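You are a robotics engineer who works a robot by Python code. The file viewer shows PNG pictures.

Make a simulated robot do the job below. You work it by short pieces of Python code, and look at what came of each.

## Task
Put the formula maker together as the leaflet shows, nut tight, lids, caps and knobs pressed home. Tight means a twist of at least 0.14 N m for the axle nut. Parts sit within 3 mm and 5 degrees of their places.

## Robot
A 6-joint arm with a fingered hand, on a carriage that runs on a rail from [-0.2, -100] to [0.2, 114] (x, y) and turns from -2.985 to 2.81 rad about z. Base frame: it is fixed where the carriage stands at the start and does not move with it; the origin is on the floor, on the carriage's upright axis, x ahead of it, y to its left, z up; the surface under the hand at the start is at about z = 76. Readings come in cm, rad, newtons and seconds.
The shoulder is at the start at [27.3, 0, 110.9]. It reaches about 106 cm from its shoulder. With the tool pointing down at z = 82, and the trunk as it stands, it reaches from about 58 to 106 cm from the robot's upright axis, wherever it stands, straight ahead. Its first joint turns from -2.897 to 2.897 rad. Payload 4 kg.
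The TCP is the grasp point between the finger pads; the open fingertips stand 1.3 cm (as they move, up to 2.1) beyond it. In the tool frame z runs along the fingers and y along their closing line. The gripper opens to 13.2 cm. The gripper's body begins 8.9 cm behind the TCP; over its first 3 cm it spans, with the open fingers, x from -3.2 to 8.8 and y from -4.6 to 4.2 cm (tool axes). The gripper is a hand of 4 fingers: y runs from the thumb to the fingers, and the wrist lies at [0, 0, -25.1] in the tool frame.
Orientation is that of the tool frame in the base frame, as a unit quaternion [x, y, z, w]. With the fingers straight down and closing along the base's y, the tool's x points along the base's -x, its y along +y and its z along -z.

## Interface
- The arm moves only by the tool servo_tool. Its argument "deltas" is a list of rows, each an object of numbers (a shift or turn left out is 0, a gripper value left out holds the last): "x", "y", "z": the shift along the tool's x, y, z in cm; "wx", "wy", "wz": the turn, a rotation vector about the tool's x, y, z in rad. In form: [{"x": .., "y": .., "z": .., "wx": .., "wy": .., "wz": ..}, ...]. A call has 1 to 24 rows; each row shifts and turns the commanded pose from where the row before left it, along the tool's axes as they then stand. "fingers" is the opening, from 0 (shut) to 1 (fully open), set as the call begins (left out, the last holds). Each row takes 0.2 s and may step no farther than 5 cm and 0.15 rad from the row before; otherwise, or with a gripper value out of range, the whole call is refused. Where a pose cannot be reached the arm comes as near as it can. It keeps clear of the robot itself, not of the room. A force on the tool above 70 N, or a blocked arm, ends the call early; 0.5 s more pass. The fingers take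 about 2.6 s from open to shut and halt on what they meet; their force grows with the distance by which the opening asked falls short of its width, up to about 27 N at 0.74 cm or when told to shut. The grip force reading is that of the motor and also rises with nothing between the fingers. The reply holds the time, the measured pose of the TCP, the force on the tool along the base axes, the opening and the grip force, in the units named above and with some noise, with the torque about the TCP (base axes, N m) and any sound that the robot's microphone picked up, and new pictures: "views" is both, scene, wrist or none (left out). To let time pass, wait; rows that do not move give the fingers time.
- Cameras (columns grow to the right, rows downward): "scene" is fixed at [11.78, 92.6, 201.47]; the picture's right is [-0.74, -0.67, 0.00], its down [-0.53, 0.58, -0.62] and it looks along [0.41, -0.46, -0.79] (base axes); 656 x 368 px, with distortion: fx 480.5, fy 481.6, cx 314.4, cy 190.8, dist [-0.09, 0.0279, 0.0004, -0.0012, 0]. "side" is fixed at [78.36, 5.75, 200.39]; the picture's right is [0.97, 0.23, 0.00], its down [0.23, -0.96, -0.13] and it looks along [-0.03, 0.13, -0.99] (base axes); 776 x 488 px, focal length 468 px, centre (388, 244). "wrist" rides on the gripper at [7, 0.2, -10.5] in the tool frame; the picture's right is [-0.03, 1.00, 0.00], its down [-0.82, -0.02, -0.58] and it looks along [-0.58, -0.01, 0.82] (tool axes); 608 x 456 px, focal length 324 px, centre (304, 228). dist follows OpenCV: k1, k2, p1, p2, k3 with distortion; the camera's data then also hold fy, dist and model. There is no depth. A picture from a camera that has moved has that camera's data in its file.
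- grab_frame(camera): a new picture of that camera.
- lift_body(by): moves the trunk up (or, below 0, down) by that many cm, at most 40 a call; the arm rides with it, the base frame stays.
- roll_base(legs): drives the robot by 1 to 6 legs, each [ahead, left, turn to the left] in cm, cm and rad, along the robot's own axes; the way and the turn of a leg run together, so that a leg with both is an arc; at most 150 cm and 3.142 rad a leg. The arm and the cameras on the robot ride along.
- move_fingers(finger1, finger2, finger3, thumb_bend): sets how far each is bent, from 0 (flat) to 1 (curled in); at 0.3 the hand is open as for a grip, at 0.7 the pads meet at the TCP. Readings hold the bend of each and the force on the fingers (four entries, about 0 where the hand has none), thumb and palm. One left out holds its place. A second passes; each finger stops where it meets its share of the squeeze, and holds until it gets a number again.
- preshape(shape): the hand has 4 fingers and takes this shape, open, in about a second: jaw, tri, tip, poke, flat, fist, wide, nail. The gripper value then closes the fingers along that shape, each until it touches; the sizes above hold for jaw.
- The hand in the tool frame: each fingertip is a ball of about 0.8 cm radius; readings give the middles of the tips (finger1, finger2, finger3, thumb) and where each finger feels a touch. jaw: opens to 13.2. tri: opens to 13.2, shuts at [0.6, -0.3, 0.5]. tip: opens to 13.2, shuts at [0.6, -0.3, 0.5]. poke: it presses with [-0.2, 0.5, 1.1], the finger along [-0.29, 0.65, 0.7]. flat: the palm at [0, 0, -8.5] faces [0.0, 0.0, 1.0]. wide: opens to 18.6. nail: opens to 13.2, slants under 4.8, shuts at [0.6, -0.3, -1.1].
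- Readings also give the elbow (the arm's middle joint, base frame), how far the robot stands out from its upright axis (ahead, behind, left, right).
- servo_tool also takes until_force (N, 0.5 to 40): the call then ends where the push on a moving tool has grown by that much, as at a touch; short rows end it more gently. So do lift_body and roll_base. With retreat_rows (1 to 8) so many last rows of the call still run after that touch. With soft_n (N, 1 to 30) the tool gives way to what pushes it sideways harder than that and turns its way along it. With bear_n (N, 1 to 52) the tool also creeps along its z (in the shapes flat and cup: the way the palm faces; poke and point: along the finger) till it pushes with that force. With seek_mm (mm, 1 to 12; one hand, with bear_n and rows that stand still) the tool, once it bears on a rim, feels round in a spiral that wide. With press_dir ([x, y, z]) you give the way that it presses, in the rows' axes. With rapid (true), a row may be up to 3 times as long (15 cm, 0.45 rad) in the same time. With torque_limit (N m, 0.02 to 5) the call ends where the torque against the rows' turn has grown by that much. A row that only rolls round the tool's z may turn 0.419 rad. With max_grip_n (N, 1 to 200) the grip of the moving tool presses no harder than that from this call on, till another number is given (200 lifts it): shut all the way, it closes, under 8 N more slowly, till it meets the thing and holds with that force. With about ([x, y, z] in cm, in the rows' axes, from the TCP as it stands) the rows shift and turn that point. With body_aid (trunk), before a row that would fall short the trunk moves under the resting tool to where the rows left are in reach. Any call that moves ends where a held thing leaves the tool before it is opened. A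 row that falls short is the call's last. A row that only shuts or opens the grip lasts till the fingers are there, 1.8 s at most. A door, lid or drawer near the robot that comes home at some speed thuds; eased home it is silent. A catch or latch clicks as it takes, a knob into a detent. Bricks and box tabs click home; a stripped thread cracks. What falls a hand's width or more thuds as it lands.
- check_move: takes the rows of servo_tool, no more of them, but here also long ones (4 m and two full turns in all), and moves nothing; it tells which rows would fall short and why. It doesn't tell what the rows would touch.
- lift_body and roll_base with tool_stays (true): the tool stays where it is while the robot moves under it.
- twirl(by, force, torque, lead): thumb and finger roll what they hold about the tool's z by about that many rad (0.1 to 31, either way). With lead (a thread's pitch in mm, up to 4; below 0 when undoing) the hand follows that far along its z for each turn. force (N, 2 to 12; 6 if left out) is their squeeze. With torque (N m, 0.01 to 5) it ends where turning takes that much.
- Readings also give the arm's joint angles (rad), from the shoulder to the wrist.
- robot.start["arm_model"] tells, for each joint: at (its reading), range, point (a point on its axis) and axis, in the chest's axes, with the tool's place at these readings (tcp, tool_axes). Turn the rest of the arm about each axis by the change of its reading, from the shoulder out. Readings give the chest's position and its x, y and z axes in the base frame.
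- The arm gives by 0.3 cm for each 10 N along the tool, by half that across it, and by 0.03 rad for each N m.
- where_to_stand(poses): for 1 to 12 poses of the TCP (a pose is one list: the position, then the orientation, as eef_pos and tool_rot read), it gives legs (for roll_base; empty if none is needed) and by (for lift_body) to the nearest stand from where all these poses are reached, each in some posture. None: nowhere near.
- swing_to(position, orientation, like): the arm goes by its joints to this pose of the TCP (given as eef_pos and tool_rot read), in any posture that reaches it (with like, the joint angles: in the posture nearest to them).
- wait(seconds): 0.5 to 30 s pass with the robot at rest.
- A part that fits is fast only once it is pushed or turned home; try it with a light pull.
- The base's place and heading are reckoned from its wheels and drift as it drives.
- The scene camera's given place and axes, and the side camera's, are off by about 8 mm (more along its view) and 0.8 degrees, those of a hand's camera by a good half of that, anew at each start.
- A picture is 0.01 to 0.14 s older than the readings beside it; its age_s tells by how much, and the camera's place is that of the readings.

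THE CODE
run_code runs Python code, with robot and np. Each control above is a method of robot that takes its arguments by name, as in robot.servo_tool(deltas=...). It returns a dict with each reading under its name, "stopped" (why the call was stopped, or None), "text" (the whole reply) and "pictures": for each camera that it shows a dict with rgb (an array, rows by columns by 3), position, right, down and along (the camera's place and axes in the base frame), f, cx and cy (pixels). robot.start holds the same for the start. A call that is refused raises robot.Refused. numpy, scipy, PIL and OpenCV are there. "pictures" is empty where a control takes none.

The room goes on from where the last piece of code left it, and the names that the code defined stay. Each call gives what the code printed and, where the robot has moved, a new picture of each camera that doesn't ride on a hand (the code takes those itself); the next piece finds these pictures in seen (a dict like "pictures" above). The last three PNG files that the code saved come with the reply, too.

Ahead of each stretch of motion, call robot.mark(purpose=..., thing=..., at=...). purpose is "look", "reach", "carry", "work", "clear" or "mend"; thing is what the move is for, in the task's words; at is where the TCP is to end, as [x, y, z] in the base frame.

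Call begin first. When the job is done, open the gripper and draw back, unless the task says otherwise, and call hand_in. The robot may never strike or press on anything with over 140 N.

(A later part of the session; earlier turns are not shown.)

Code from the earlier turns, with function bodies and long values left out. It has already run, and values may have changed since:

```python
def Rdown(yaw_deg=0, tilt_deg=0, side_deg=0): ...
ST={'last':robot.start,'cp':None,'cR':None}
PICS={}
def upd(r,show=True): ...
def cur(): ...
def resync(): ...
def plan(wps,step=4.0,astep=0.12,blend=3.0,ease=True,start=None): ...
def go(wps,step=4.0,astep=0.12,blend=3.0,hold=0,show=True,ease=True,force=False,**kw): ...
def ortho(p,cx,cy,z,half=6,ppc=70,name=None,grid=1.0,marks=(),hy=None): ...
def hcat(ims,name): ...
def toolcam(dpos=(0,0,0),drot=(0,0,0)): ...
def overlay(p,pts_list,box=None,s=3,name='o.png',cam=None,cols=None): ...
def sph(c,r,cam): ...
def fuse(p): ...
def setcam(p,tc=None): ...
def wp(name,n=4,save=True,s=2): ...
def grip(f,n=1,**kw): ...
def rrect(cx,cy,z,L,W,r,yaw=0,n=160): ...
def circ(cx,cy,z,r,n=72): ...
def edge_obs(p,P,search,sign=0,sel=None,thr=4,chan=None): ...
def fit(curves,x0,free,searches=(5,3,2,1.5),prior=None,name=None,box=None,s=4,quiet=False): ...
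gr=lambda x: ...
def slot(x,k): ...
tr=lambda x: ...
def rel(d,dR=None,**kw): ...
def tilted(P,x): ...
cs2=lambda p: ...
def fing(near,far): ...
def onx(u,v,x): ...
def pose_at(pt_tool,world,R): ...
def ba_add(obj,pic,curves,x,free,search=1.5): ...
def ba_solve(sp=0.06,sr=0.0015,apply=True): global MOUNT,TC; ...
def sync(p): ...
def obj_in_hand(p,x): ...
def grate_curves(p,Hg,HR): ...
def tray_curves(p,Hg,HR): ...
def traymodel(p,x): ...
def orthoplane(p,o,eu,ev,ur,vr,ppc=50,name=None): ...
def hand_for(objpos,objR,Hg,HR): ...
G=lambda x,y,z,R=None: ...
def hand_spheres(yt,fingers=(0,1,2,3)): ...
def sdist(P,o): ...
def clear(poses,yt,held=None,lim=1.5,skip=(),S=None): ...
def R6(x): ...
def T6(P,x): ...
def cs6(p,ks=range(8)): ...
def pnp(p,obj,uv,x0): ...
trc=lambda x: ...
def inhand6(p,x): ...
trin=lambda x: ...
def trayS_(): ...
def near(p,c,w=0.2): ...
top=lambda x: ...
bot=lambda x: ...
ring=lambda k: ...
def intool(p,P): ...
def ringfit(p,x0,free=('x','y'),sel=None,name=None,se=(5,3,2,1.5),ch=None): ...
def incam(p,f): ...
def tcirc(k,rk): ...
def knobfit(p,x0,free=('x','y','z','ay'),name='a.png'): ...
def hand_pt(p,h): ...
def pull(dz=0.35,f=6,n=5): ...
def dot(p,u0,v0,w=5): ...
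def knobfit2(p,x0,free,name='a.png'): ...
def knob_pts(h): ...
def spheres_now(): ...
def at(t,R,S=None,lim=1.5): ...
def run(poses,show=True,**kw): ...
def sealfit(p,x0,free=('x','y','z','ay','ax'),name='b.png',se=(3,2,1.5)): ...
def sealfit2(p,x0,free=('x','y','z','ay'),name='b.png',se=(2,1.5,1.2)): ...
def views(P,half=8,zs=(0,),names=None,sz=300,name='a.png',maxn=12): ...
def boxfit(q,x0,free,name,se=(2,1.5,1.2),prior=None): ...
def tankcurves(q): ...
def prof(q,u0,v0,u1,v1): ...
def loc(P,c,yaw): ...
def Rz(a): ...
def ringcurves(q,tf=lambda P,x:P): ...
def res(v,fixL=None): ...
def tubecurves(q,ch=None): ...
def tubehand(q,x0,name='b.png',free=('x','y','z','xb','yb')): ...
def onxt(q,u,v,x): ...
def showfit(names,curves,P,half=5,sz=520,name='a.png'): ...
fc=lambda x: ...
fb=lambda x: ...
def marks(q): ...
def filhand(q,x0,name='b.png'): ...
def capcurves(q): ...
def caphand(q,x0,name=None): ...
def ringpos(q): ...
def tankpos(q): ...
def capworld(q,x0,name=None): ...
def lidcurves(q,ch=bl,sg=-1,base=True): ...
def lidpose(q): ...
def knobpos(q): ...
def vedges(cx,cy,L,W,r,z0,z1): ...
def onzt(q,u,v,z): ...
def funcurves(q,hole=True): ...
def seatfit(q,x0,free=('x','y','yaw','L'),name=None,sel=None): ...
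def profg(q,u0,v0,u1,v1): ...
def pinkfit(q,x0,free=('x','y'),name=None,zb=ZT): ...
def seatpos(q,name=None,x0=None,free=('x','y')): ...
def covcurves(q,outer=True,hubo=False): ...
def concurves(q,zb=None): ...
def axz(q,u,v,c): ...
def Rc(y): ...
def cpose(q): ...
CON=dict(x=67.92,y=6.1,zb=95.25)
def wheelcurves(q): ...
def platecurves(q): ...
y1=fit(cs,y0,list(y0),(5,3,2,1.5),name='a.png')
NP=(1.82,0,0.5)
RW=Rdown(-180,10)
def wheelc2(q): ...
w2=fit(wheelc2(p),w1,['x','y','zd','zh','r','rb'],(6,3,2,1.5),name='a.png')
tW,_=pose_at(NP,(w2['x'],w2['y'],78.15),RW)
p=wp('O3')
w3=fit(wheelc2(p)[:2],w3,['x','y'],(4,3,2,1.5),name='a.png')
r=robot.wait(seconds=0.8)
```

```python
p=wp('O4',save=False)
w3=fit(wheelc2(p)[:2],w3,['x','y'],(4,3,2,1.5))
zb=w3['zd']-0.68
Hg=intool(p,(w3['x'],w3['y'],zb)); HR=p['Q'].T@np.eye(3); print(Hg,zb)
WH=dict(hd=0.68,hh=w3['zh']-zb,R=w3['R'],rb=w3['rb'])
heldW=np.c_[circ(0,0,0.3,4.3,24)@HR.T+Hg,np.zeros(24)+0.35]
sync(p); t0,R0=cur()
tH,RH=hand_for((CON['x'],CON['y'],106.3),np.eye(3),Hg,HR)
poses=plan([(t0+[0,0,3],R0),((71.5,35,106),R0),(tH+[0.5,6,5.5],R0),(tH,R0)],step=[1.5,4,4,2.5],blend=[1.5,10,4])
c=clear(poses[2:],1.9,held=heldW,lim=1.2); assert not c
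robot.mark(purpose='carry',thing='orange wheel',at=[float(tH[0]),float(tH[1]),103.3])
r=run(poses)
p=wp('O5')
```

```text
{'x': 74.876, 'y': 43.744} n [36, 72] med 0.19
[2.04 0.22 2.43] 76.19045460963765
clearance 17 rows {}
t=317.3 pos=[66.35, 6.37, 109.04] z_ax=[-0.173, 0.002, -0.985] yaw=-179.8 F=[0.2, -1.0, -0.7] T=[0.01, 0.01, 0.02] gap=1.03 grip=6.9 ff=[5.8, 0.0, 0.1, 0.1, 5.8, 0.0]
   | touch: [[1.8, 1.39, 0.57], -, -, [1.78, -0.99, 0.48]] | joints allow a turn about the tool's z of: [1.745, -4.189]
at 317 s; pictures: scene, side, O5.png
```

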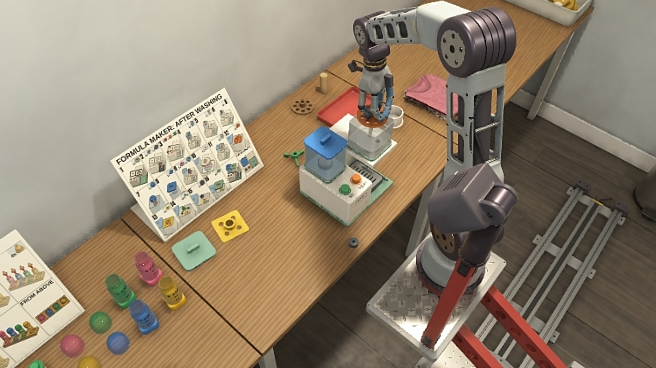

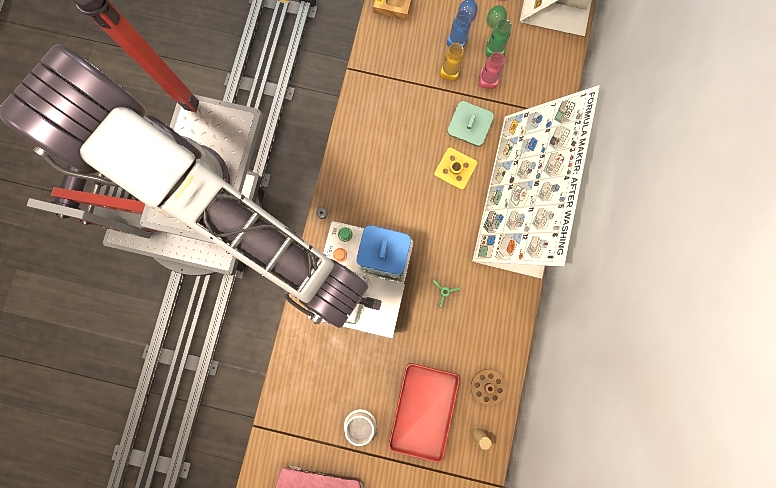

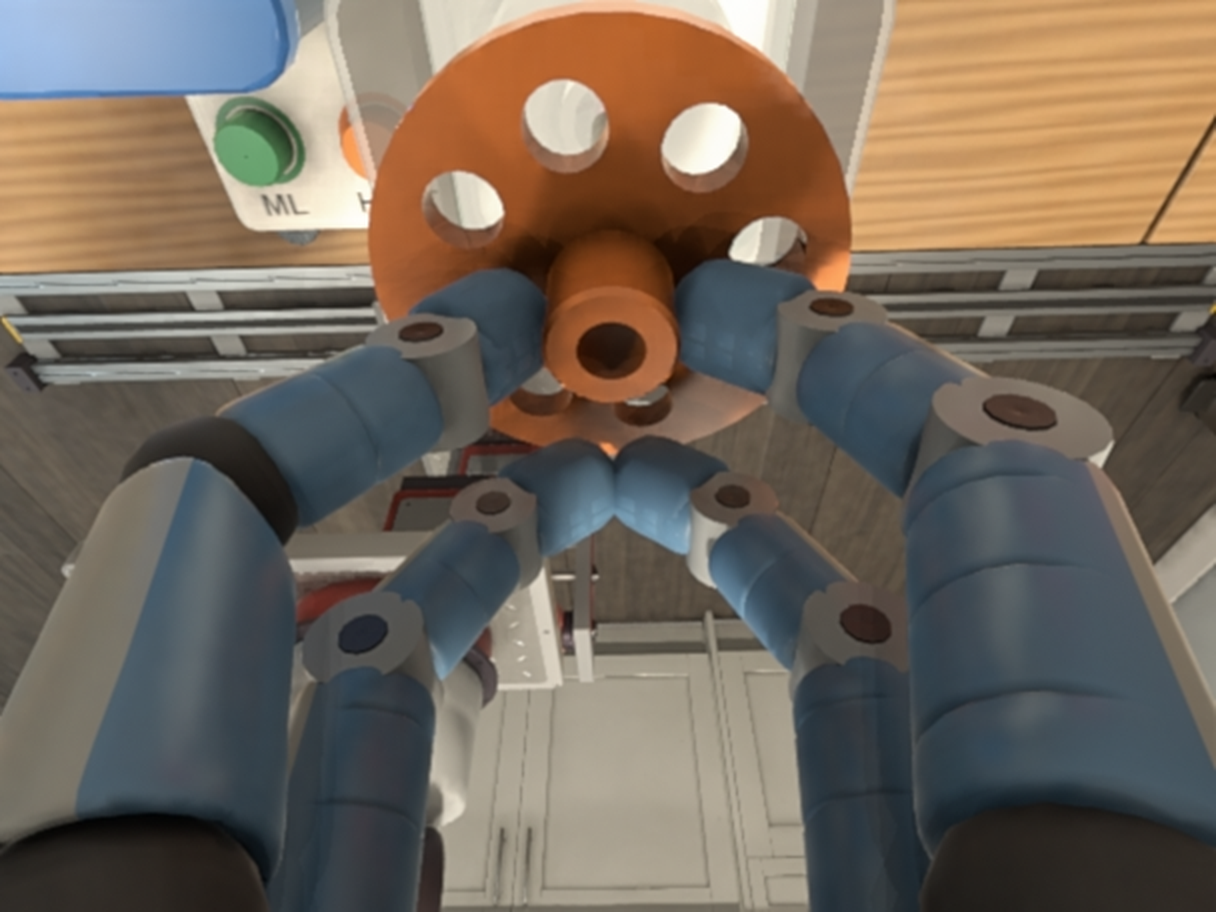

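```python
c,eu=lidpose(p); print(c,eu,p['T'])
L=[rrect(CON['x'],CON['y'],104.75,10.05,10.05,1.27,0),rrect(CON['x'],CON['y'],104.75,9.6,9.6,1.05,0),circ(c[0],c[1],c[2]+0.68,4.517),circ(c[0],c[1],c[2]+WH['hh'],0.59),circ(64.8,20.95,90.85,1.35),circ(64.8,15.75,90.85,1.35),rrect(CON['x'],CON['y'],98.4,9.6,9.6,1.05,0)]
overlay(p,L,(90,0,470,240),4.5,'a.png')
```

```text
[ 67.95   6.18 106.35] [ 0.09 -0.02  0.02] [ 66.36   6.38 109.1 ]
at 317 s; pictures: a.png
```

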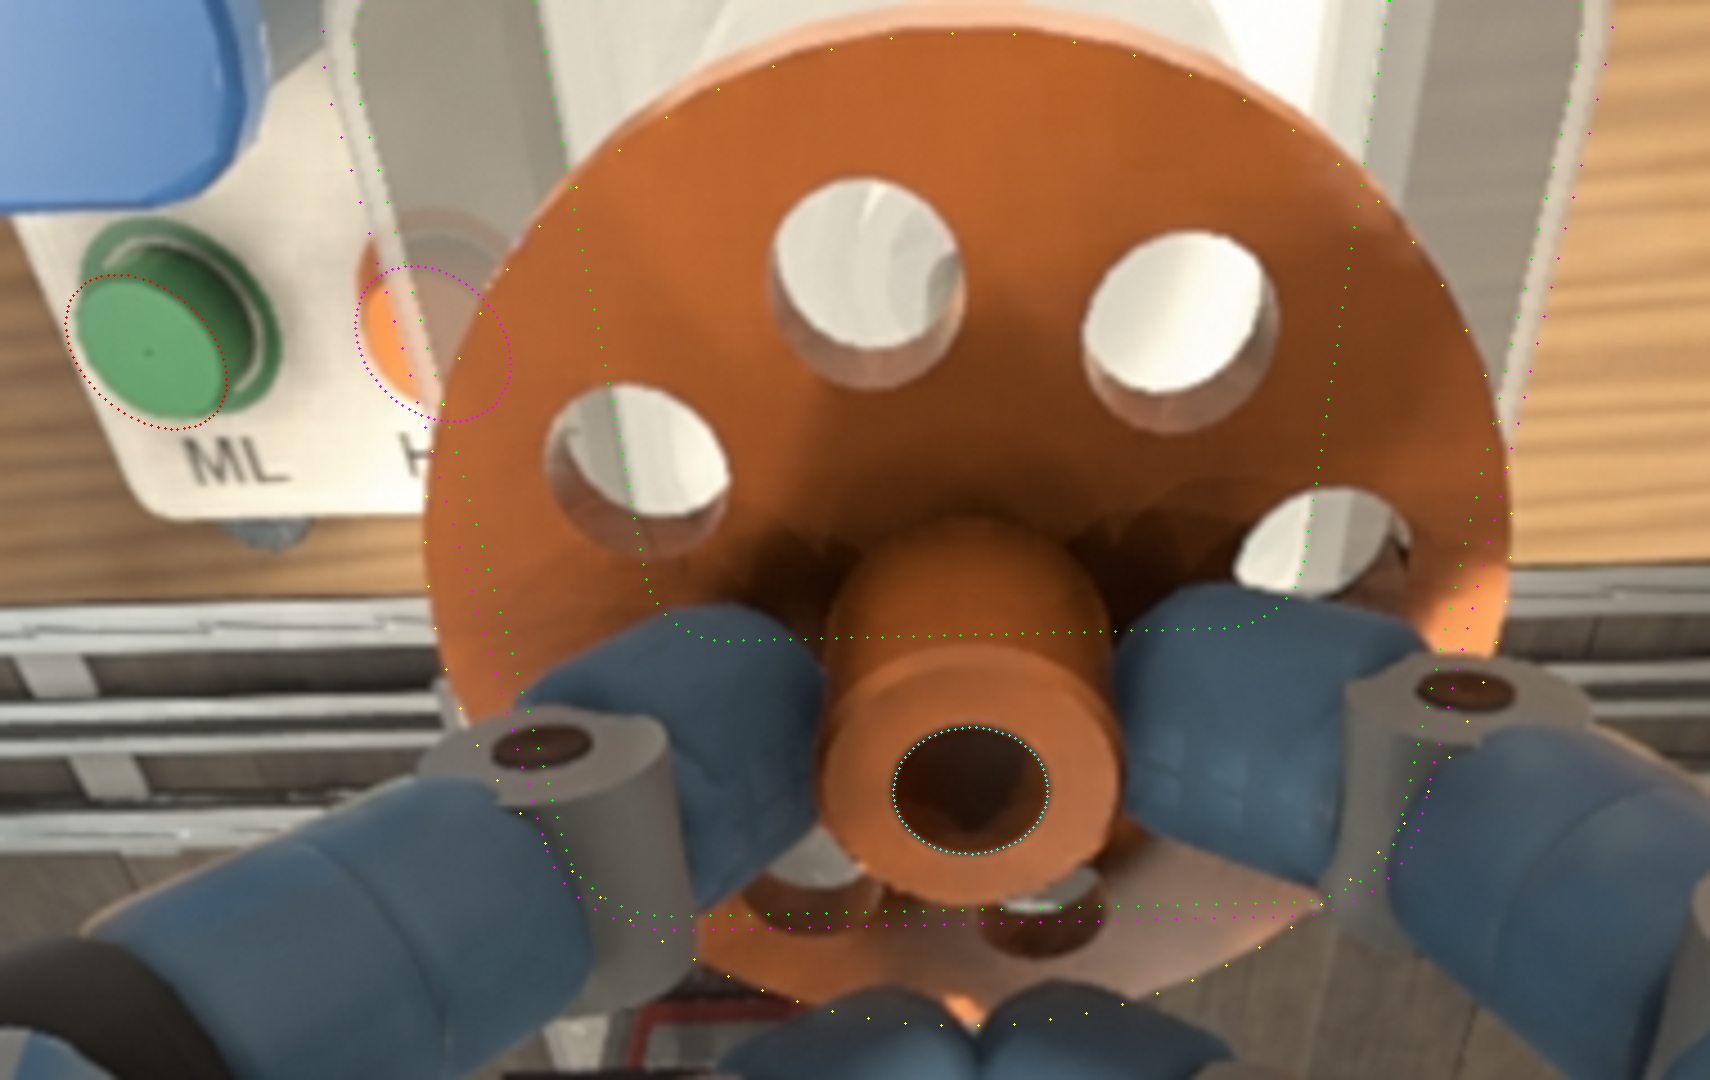

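```python
sync(p)
t1,RH=hand_for((67.93,6.11,105.2),np.eye(3),Hg,HR)
poses=[(t1+[0,0,0.5],RH),(t1,RH)]+[(t1-[0,0,d],RH) for d in np.arange(0.3,4.41,0.293)]
print(len(poses),poses[-1][0])
r=run(poses,until_force=2.5)
p=wp('O6'); print(lidpose(p),p['T'])
```

```text
17 [ 66.34   6.32 103.55]
t=321.1 pos=[66.5, 6.33, 103.45] z_ax=[-0.173, -0.0, -0.985] yaw=-179.8 F=[0.9, 0.0, -1.5] T=[0.0, -0.02, 0.0] gap=1.03 grip=6.9 ff=[5.8, 0.0, 0.0, 0.0, 5.8, 0.0]
   | touch: [[1.82, 1.33, 0.51], -, -, [1.91, -0.96, 0.54]] | joints allow a turn about the tool's z of: [1.745, -4.189]
(array([ 67.95,   6.1 , 100.71]), array([ 0.02, -0.01,  0.01])) [ 66.36   6.31 103.46]
at 321 s; pictures: scene, side, O6.png
```

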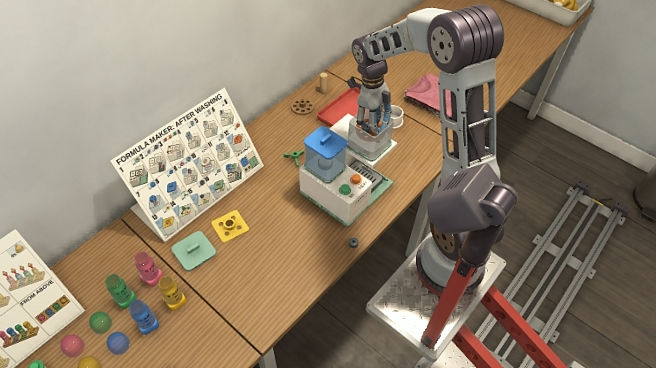

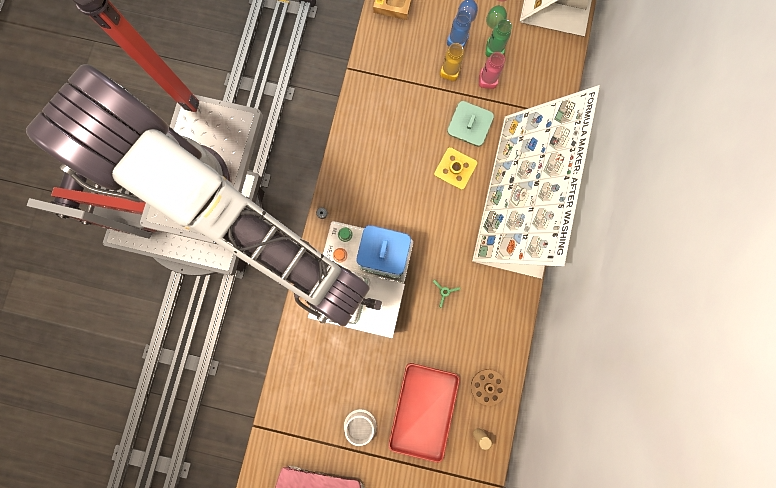

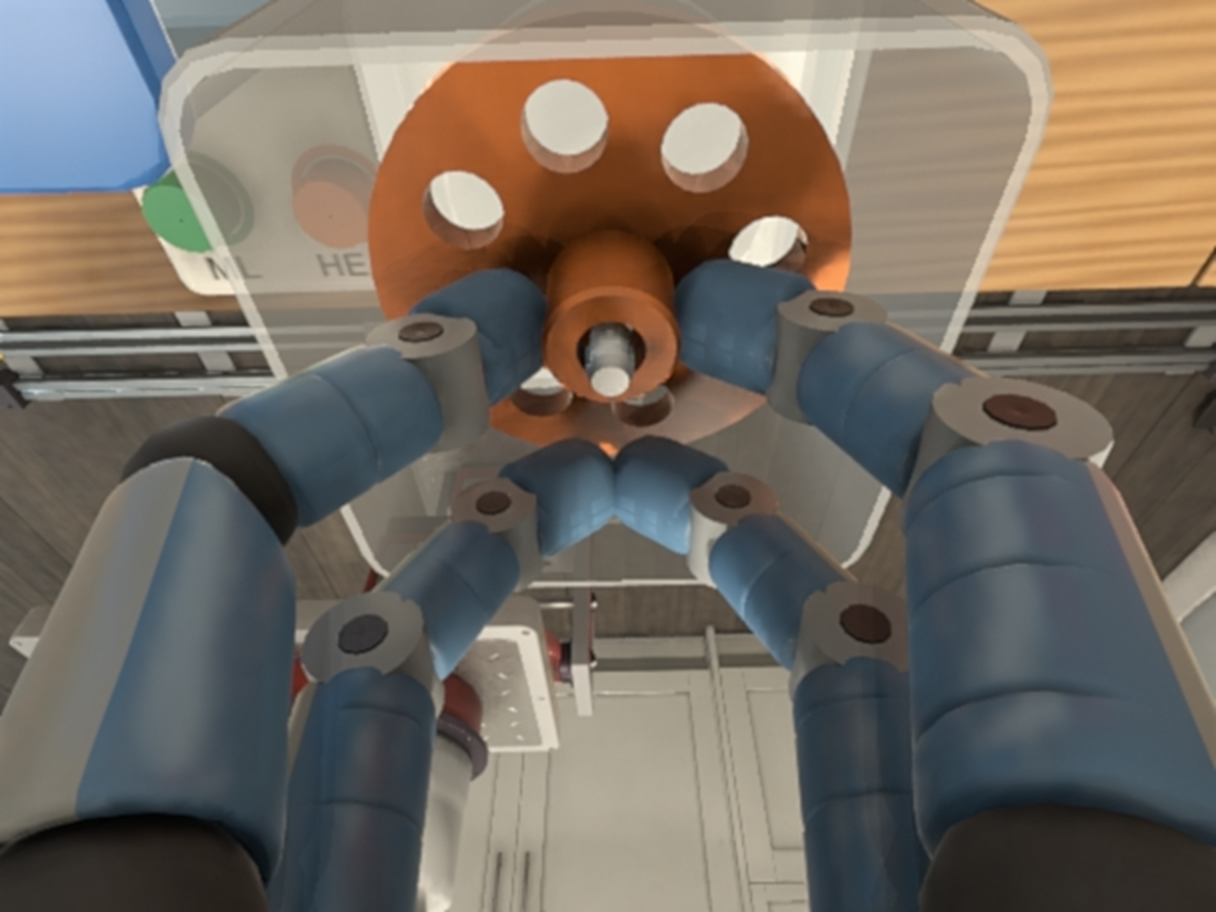

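```python
sync(p); t0,R0=cur()
robot.mark(purpose='clear',thing='orange wheel',at=[66.4,6.1,108.5])
poses=[(t0+[0,-0.1,0],R0),(t0+[0,-0.2,0],R0),(t0+[0,-0.2,0],R0),(t0+[0,-0.2,0],R0)]
r=run(poses,fingers=0.205); print(r['fingertips'])
p=wp('O7')
```

```text
t=323.4 pos=[66.43, 6.01, 103.49] z_ax=[-0.173, -0.001, -0.985] yaw=-179.4 F=[-0.6, 2.6, 1.7] T=[0.05, -0.06, 0.15] gap=2.92 grip=0.1 ff=[8.3, 0.0, 5.4, 0.0, 1.1, 0.1]
   | mean force: [0.04, 2.37, 1.46] | touch: [[1.88, 5.07, -1.47], -, [-1.82, -4.43, -1.13], [1.9, -4.45, -1.81]] | joints allow a turn about the tool's z of: [1.745, -4.189]
[[1.85, 2.5, 0.37], [-1.78, 2.11, 0.53], [-1.76, -1.76, 0.42], [1.76, -2.14, 0.52]]
at 323 s; pictures: scene, side, O7.png
```

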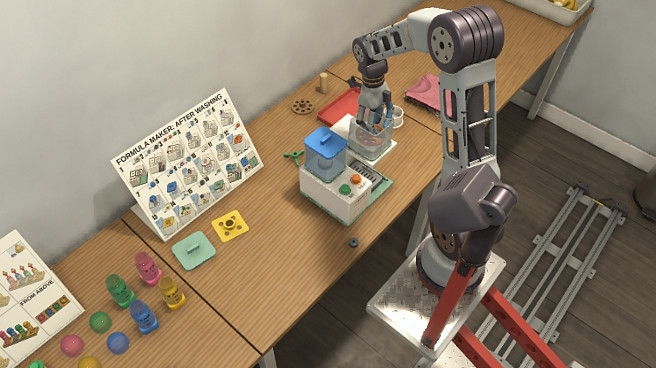

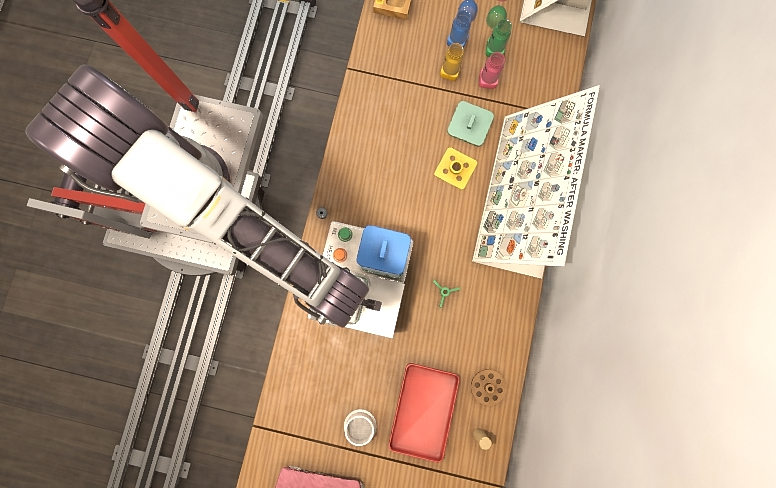

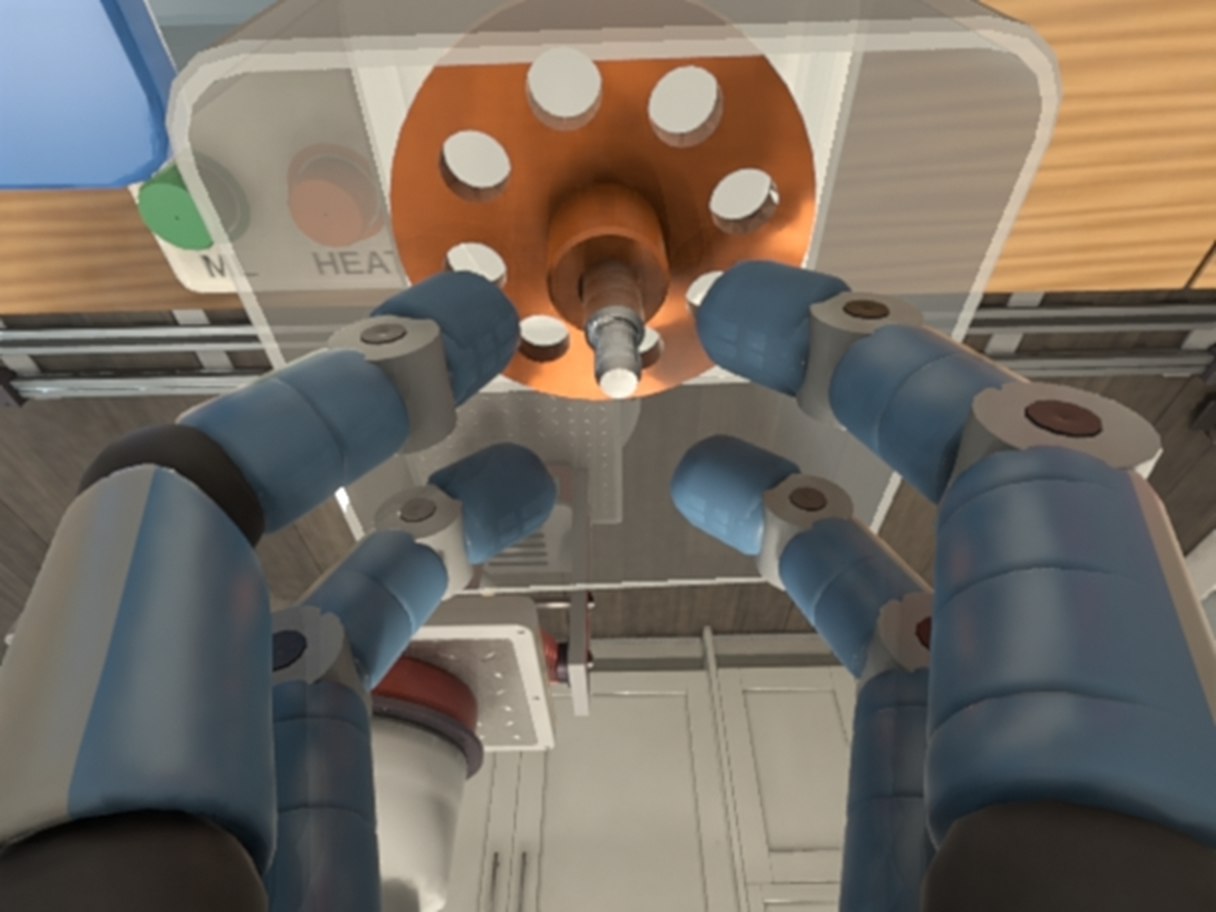

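```python
t0,R0=cur()
r=run([(t0+[0,0.08,0.05],R0),(t0+[0,0.15,0.1],R0),(t0+[0,0.15,0.1],R0)],fingers=0.14); print(r['fingertips'])
p=wp('O8')
cc=fit([dict(p=p,f=lambda x:rrect(x['x'],x['y'],x['z'],10.05,10.05,1.27,x['yaw']),sign=-1,thr=3,sel=lambda P,x:P[:,0]>67)],dict(x=67.92,y=6.1,z=104.75,yaw=0),['x','y','z','yaw'],(4,3,2,1.5),name='a.png')
q=PICS['O6']; cc0=fit([dict(p=q,f=lambda x:rrect(x['x'],x['y'],x['z'],10.05,10.05,1.27,x['yaw']),sign=-1,thr=3,sel=lambda P,x:P[:,0]>67)],dict(x=67.92,y=6.1,z=104.75,yaw=0),['x','y','z','yaw'],(4,3,2,1.5))
```

```text
t=324.4 pos=[66.47, 6.12, 103.65] z_ax=[-0.173, -0.001, -0.985] yaw=-179.7 F=[-1.3, -0.5, -0.4] T=[-0.03, 0.0, 0.03] gap=1.86 grip=0.0 ff=[0.0, 0.1, 0.1, 0.0, 0.0, 0.0]
   | joints allow a turn about the tool's z of: [1.745, -4.189]
[[1.76, 1.71, 0.51], [-1.8, 1.7, 0.47], [-1.81, -1.7, 0.48], [1.92, -1.7, 0.41]]
{'x': 67.974, 'y': 6.077, 'z': 104.712, 'yaw': -0.03} n [58] med 0.26
{'x': 67.87, 'y': 6.135, 'z': 104.731, 'yaw': -0.035} n [70] med 0.27
at 324 s; pictures: scene, side, O8.png, a.png
```

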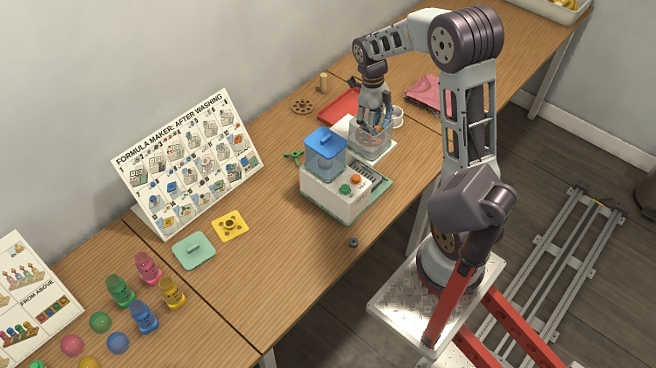

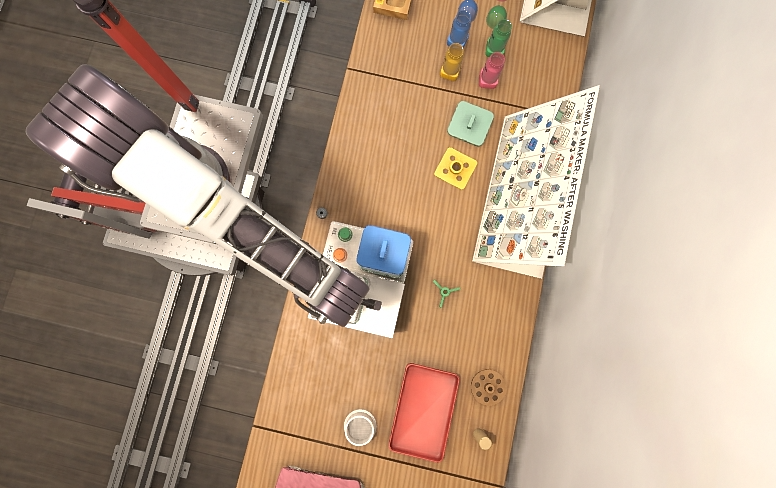

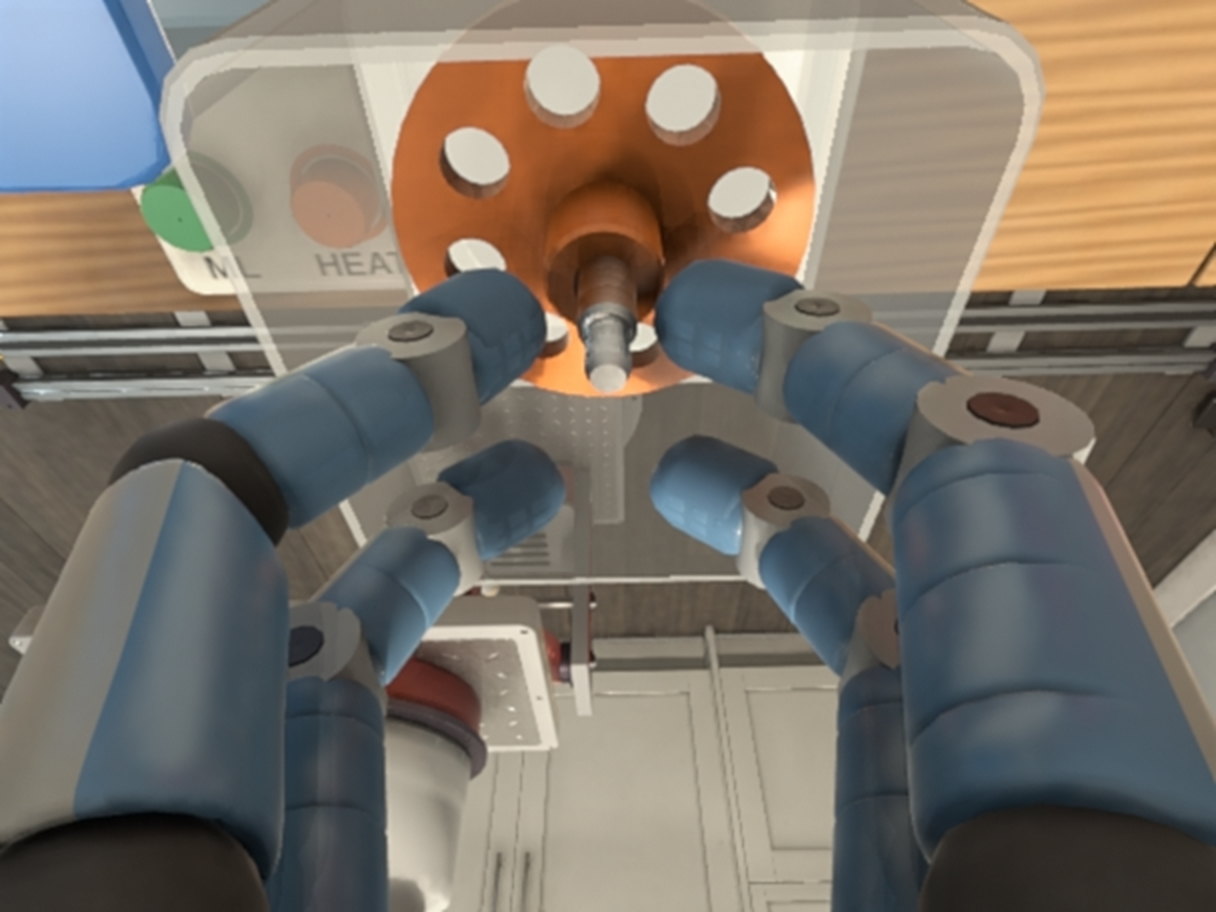

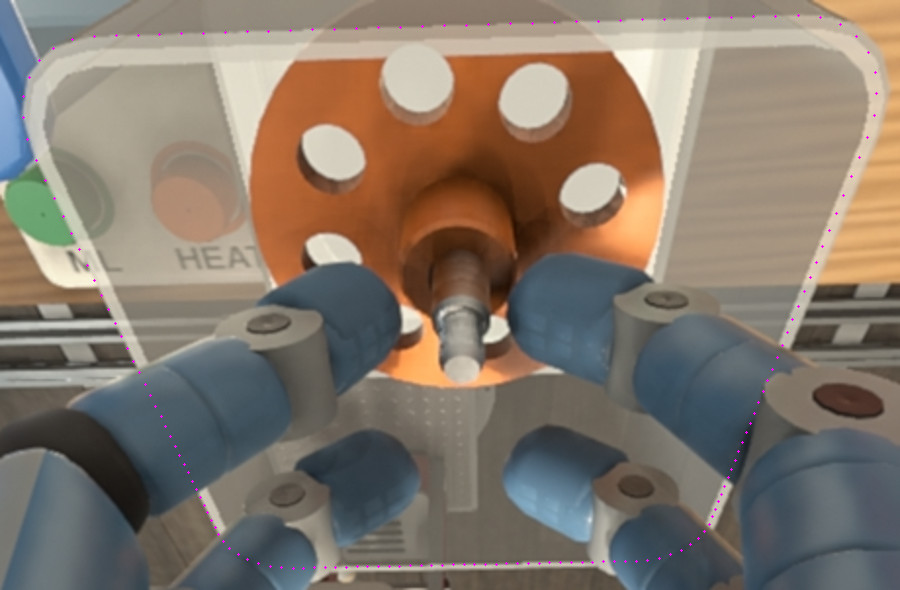

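```python
w4=fit([dict(p=p,f=lambda x:circ(x['x'],x['y'],x['zd'],4.517),chan=[1,-1,0],sign=-1,thr=4)],dict(x=67.95,y=6.08,zd=99.1),['x','y','zd'],(5,3,2,1.5))
ax=lambda z,r:circ(cc['x'],cc['y'],z,r)
overlay(p,[circ(w4['x'],w4['y'],w4['zd'],4.517),circ(w4['x'],w4['y'],w4['zd']+1.97,1.13),ax(102.9,0.5),ax(104.3,0.3)],(190,60,420,215),7,'a.png')
```

```text
{'x': 67.932, 'y': 6.061, 'zd': 99.277} n [40] med 0.2
at 324 s; pictures: a.png
```

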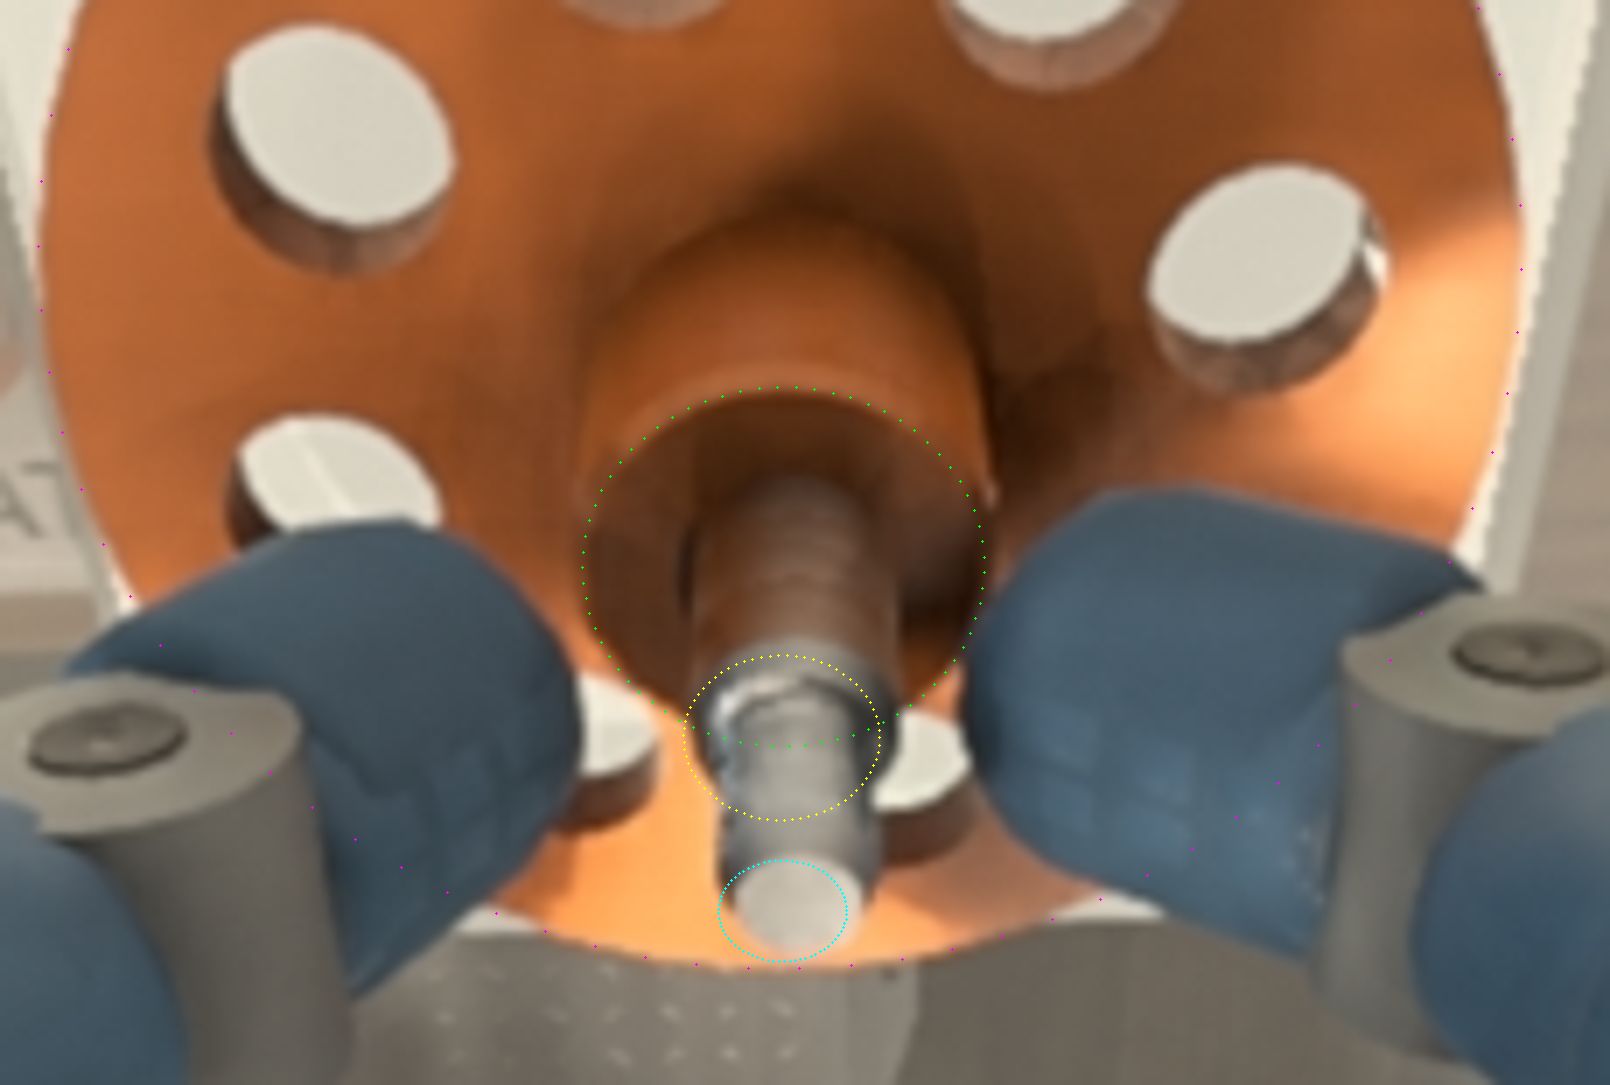

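```python
CON.update(x=67.95,y=6.06)
sync(p); t0,R0=cur()
RY=Rdown(-180+y1['yaw'],0)
tY=np.array([y1['x'],y1['y'],82.3])
poses=plan([(t0+[0,0,5.5],R0),((73,17,110),Rdown(-184,6)),((85,40,98),Rdown(-193,1)),(tY+[0,0,4],RY),(tY,RY)],step=[2.5,4.5,4.5,4.5,3],blend=[2,6,9,3])
c=clear(poses[3:],1.7,lim=1.0); assert not c
robot.mark(purpose='reach',thing='yellow plate',at=[float(tY[0]),float(tY[1]),77.9])
r=run(poses)
p=wp('Y1')
def platec2(q):
    return [dict(p=q,f=lambda x:rrect(x['x'],x['y'],x['zd'],x['L'],x['L'],x['rc'],x['yaw']),chan=[0,1,-0.5],sign=-1,thr=4),
        dict(p=q,f=lambda x:circ(x['x'],x['y'],x['zh'],x['rb']),sign=1,thr=4)]
y2=fit(platec2(p),y1,['x','y','yaw','L','zh','rb'],(6,3,2,1.5),name='a.png'); print(p['T'])
```

```text
clearance 14 rows {'container': (0.27, 0, [1.8, -1.7, 0.5])}
Traceback (most recent call last):
  File "code217", line 6, in <module>
    c=clear(poses[3:],1.7,lim=1.0); assert not c
                                           ^^^^^
AssertionError
at 324 s; pictures: none, as the robot has not moved
```

```python
def clear2(poses,yt,k,**kw):
    a,b=ST['cp'],ST['cR']; ST['cp'],ST['cR']=poses[k]
    try: return clear(poses[k+1:],yt,**kw)
    finally: ST['cp'],ST['cR']=a,b
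print(np.round([t for t,R in poses[:6]],1))
c=clear2(poses,1.7,2,lim=1.0); assert not c and np.linalg.norm(poses[1][0][:2]-t0[:2])<0.15
robot.mark(purpose='reach',thing='yellow plate',at=[float(tY[0]),float(tY[1]),77.9])
r=run(poses)
p=wp('Y1')
def platec2(q):
    return [dict(p=q,f=lambda x:rrect(x['x'],x['y'],x['zd'],x['L'],x['L'],x['rc'],x['yaw']),chan=[0,1,-0.5],sign=-1,thr=4),
        dict(p=q,f=lambda x:circ(x['x'],x['y'],x['zh'],x['rb']),sign=1,thr=4)]
y2=fit(platec2(p),y1,['x','y','yaw','L','zh','rb'],(6,3,2,1.5),name='a.png'); print(p['T'])
```

```text
[[ 66.4   6.1 104.8]
 [ 66.4   6.1 107.3]
 [ 67.4   7.8 109.3]
 [ 69.7  11.6 109.6]
 [ 71.9  15.3 109.5]
 [ 74.   19.  108.7]]
clearance 14 rows {}
t=328.3 pos=[88.54, 47.58, 82.11] z_ax=[-0.008, -0.001, -1.0] yaw=164.6 F=[0.4, 0.3, 0.6] T=[0.01, 0.02, 0.02] gap=1.82 grip=0.1 ff=[0.1, 0.0, 0.0, 0.0, 0.0, 0.1]
   | joints allow a turn about the tool's z of: [0.698, -5.061]
{'x': 88.531, 'y': 47.635, 'yaw': -15.263, 'L': 9.187, 'zh': 77.961, 'rb': 1.249} n [108, 64] med 0.1
[88.42 47.61 82.02]
at 328 s; pictures: scene, side, Y1.png, a.png
```

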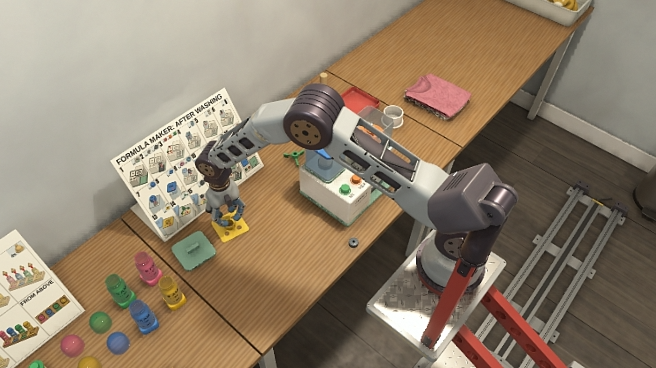

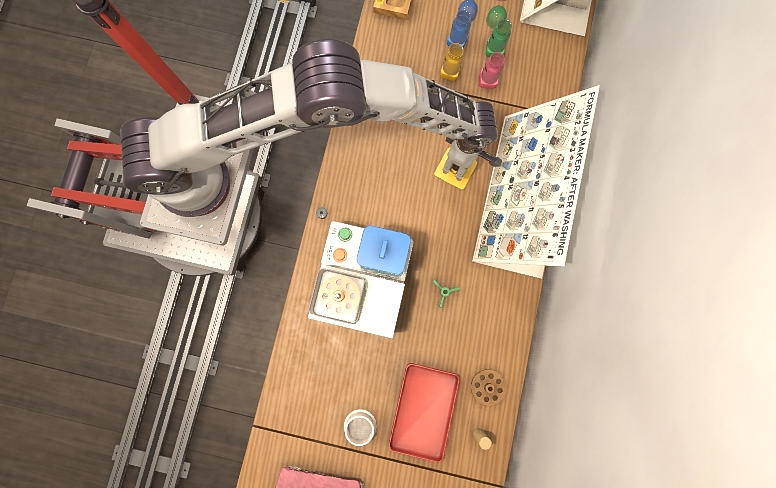

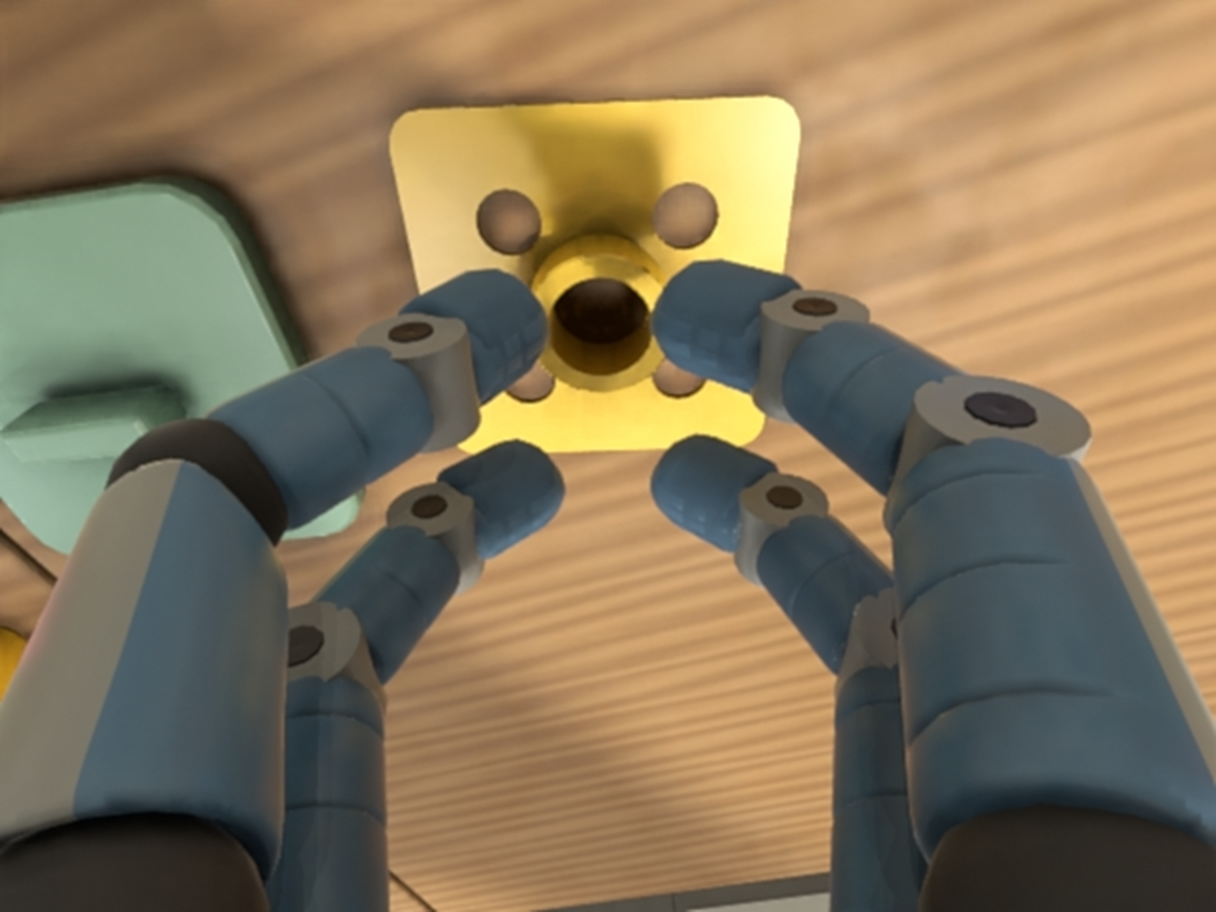

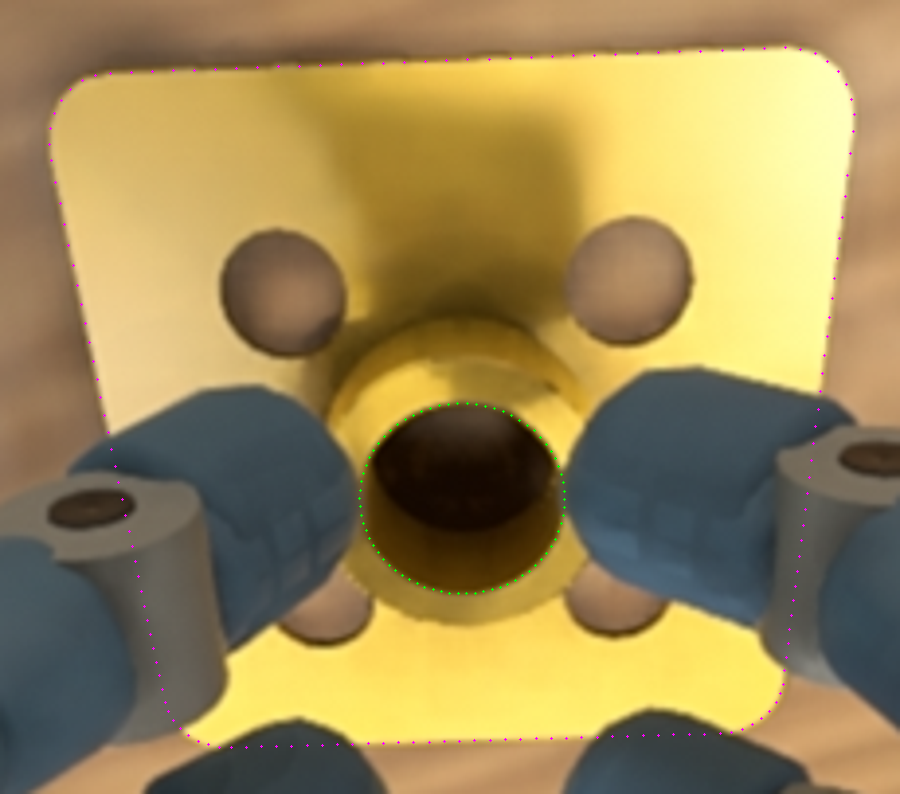

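```python
sync(p)
RY=Rdown(-180+y2['yaw'],0); tY=np.array([y2['x'],y2['y'],77.97])
poses=plan([(tY+[0,0,2.2],RY),(tY,RY)],step=[1.2,1.0],blend=0.5)
r=run(poses,fingers=0.27)
p=wp('Y2',save=False); y3=fit(platec2(p),y2,['x','y','yaw'],(4,3,2,1.5)); h=intool(p,(y3['x'],y3['y'],y3['zh'])); print(h,p['T'])
assert abs(h[0])<0.3 and abs(h[1])<0.3 and 77.8<p['T'][2]<78.1 and max(r['finger forces'])<1
r=grip(0.0,n=4,max_grip_n=7); print(r['fingertips'])
p=wp('Y3'); y3=fit(platec2(p),y3,['x','y','yaw'],(4,3,2,1.5),name='a.png'); print(intool(p,(y3['x'],y3['y'],y3['zh'])))
```

```text
t=329.8 pos=[88.79, 47.64, 78.07] z_ax=[0.006, -0.001, -1.0] yaw=164.6 F=[1.1, 0.0, 0.2] T=[-0.05, 0.0, -0.02] gap=3.6 grip=0.2 ff=[0.0, 0.0, 0.0, 0.1, 0.1, 0.0]
   | joints allow a turn about the tool's z of: [0.698, -5.061]
{'x': 88.58, 'y': 47.546, 'yaw': -16.095} n [67, 72] med 0.18
[-0.1   0.08  0.12] [88.69 47.6  78.08]
t=331.7 pos=[88.68, 47.59, 78.08] z_ax=[0.006, -0.001, -1.0] yaw=164.6 F=[0.2, -0.3, -0.2] T=[0.02, 0.01, 0.01] gap=1.36 grip=7.0 ff=[6.5, 6.0, 6.7, 0.1, 5.3, 0.1]
   | mean force: [0.08, 0.0, 0.28] | touch: [[1.38, 0.92, 0.5], [-1.43, 0.89, 0.49], [-1.43, -1.07, 0.58], [1.48, -1.07, 0.5]] | joints allow a turn about the tool's z of: [0.698, -5.061]
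[[1.8, 1.33, 0.5], [-1.81, 1.25, 0.45], [-1.8, -1.51, 0.51], [1.85, -1.45, 0.57]]
{'x': 88.65, 'y': 47.65, 'yaw': -15.356} n [96, 72] med 0.17
[ 0.02 -0.08  0.12]
at 332 s; pictures: scene, side, Y3.png, a.png
```

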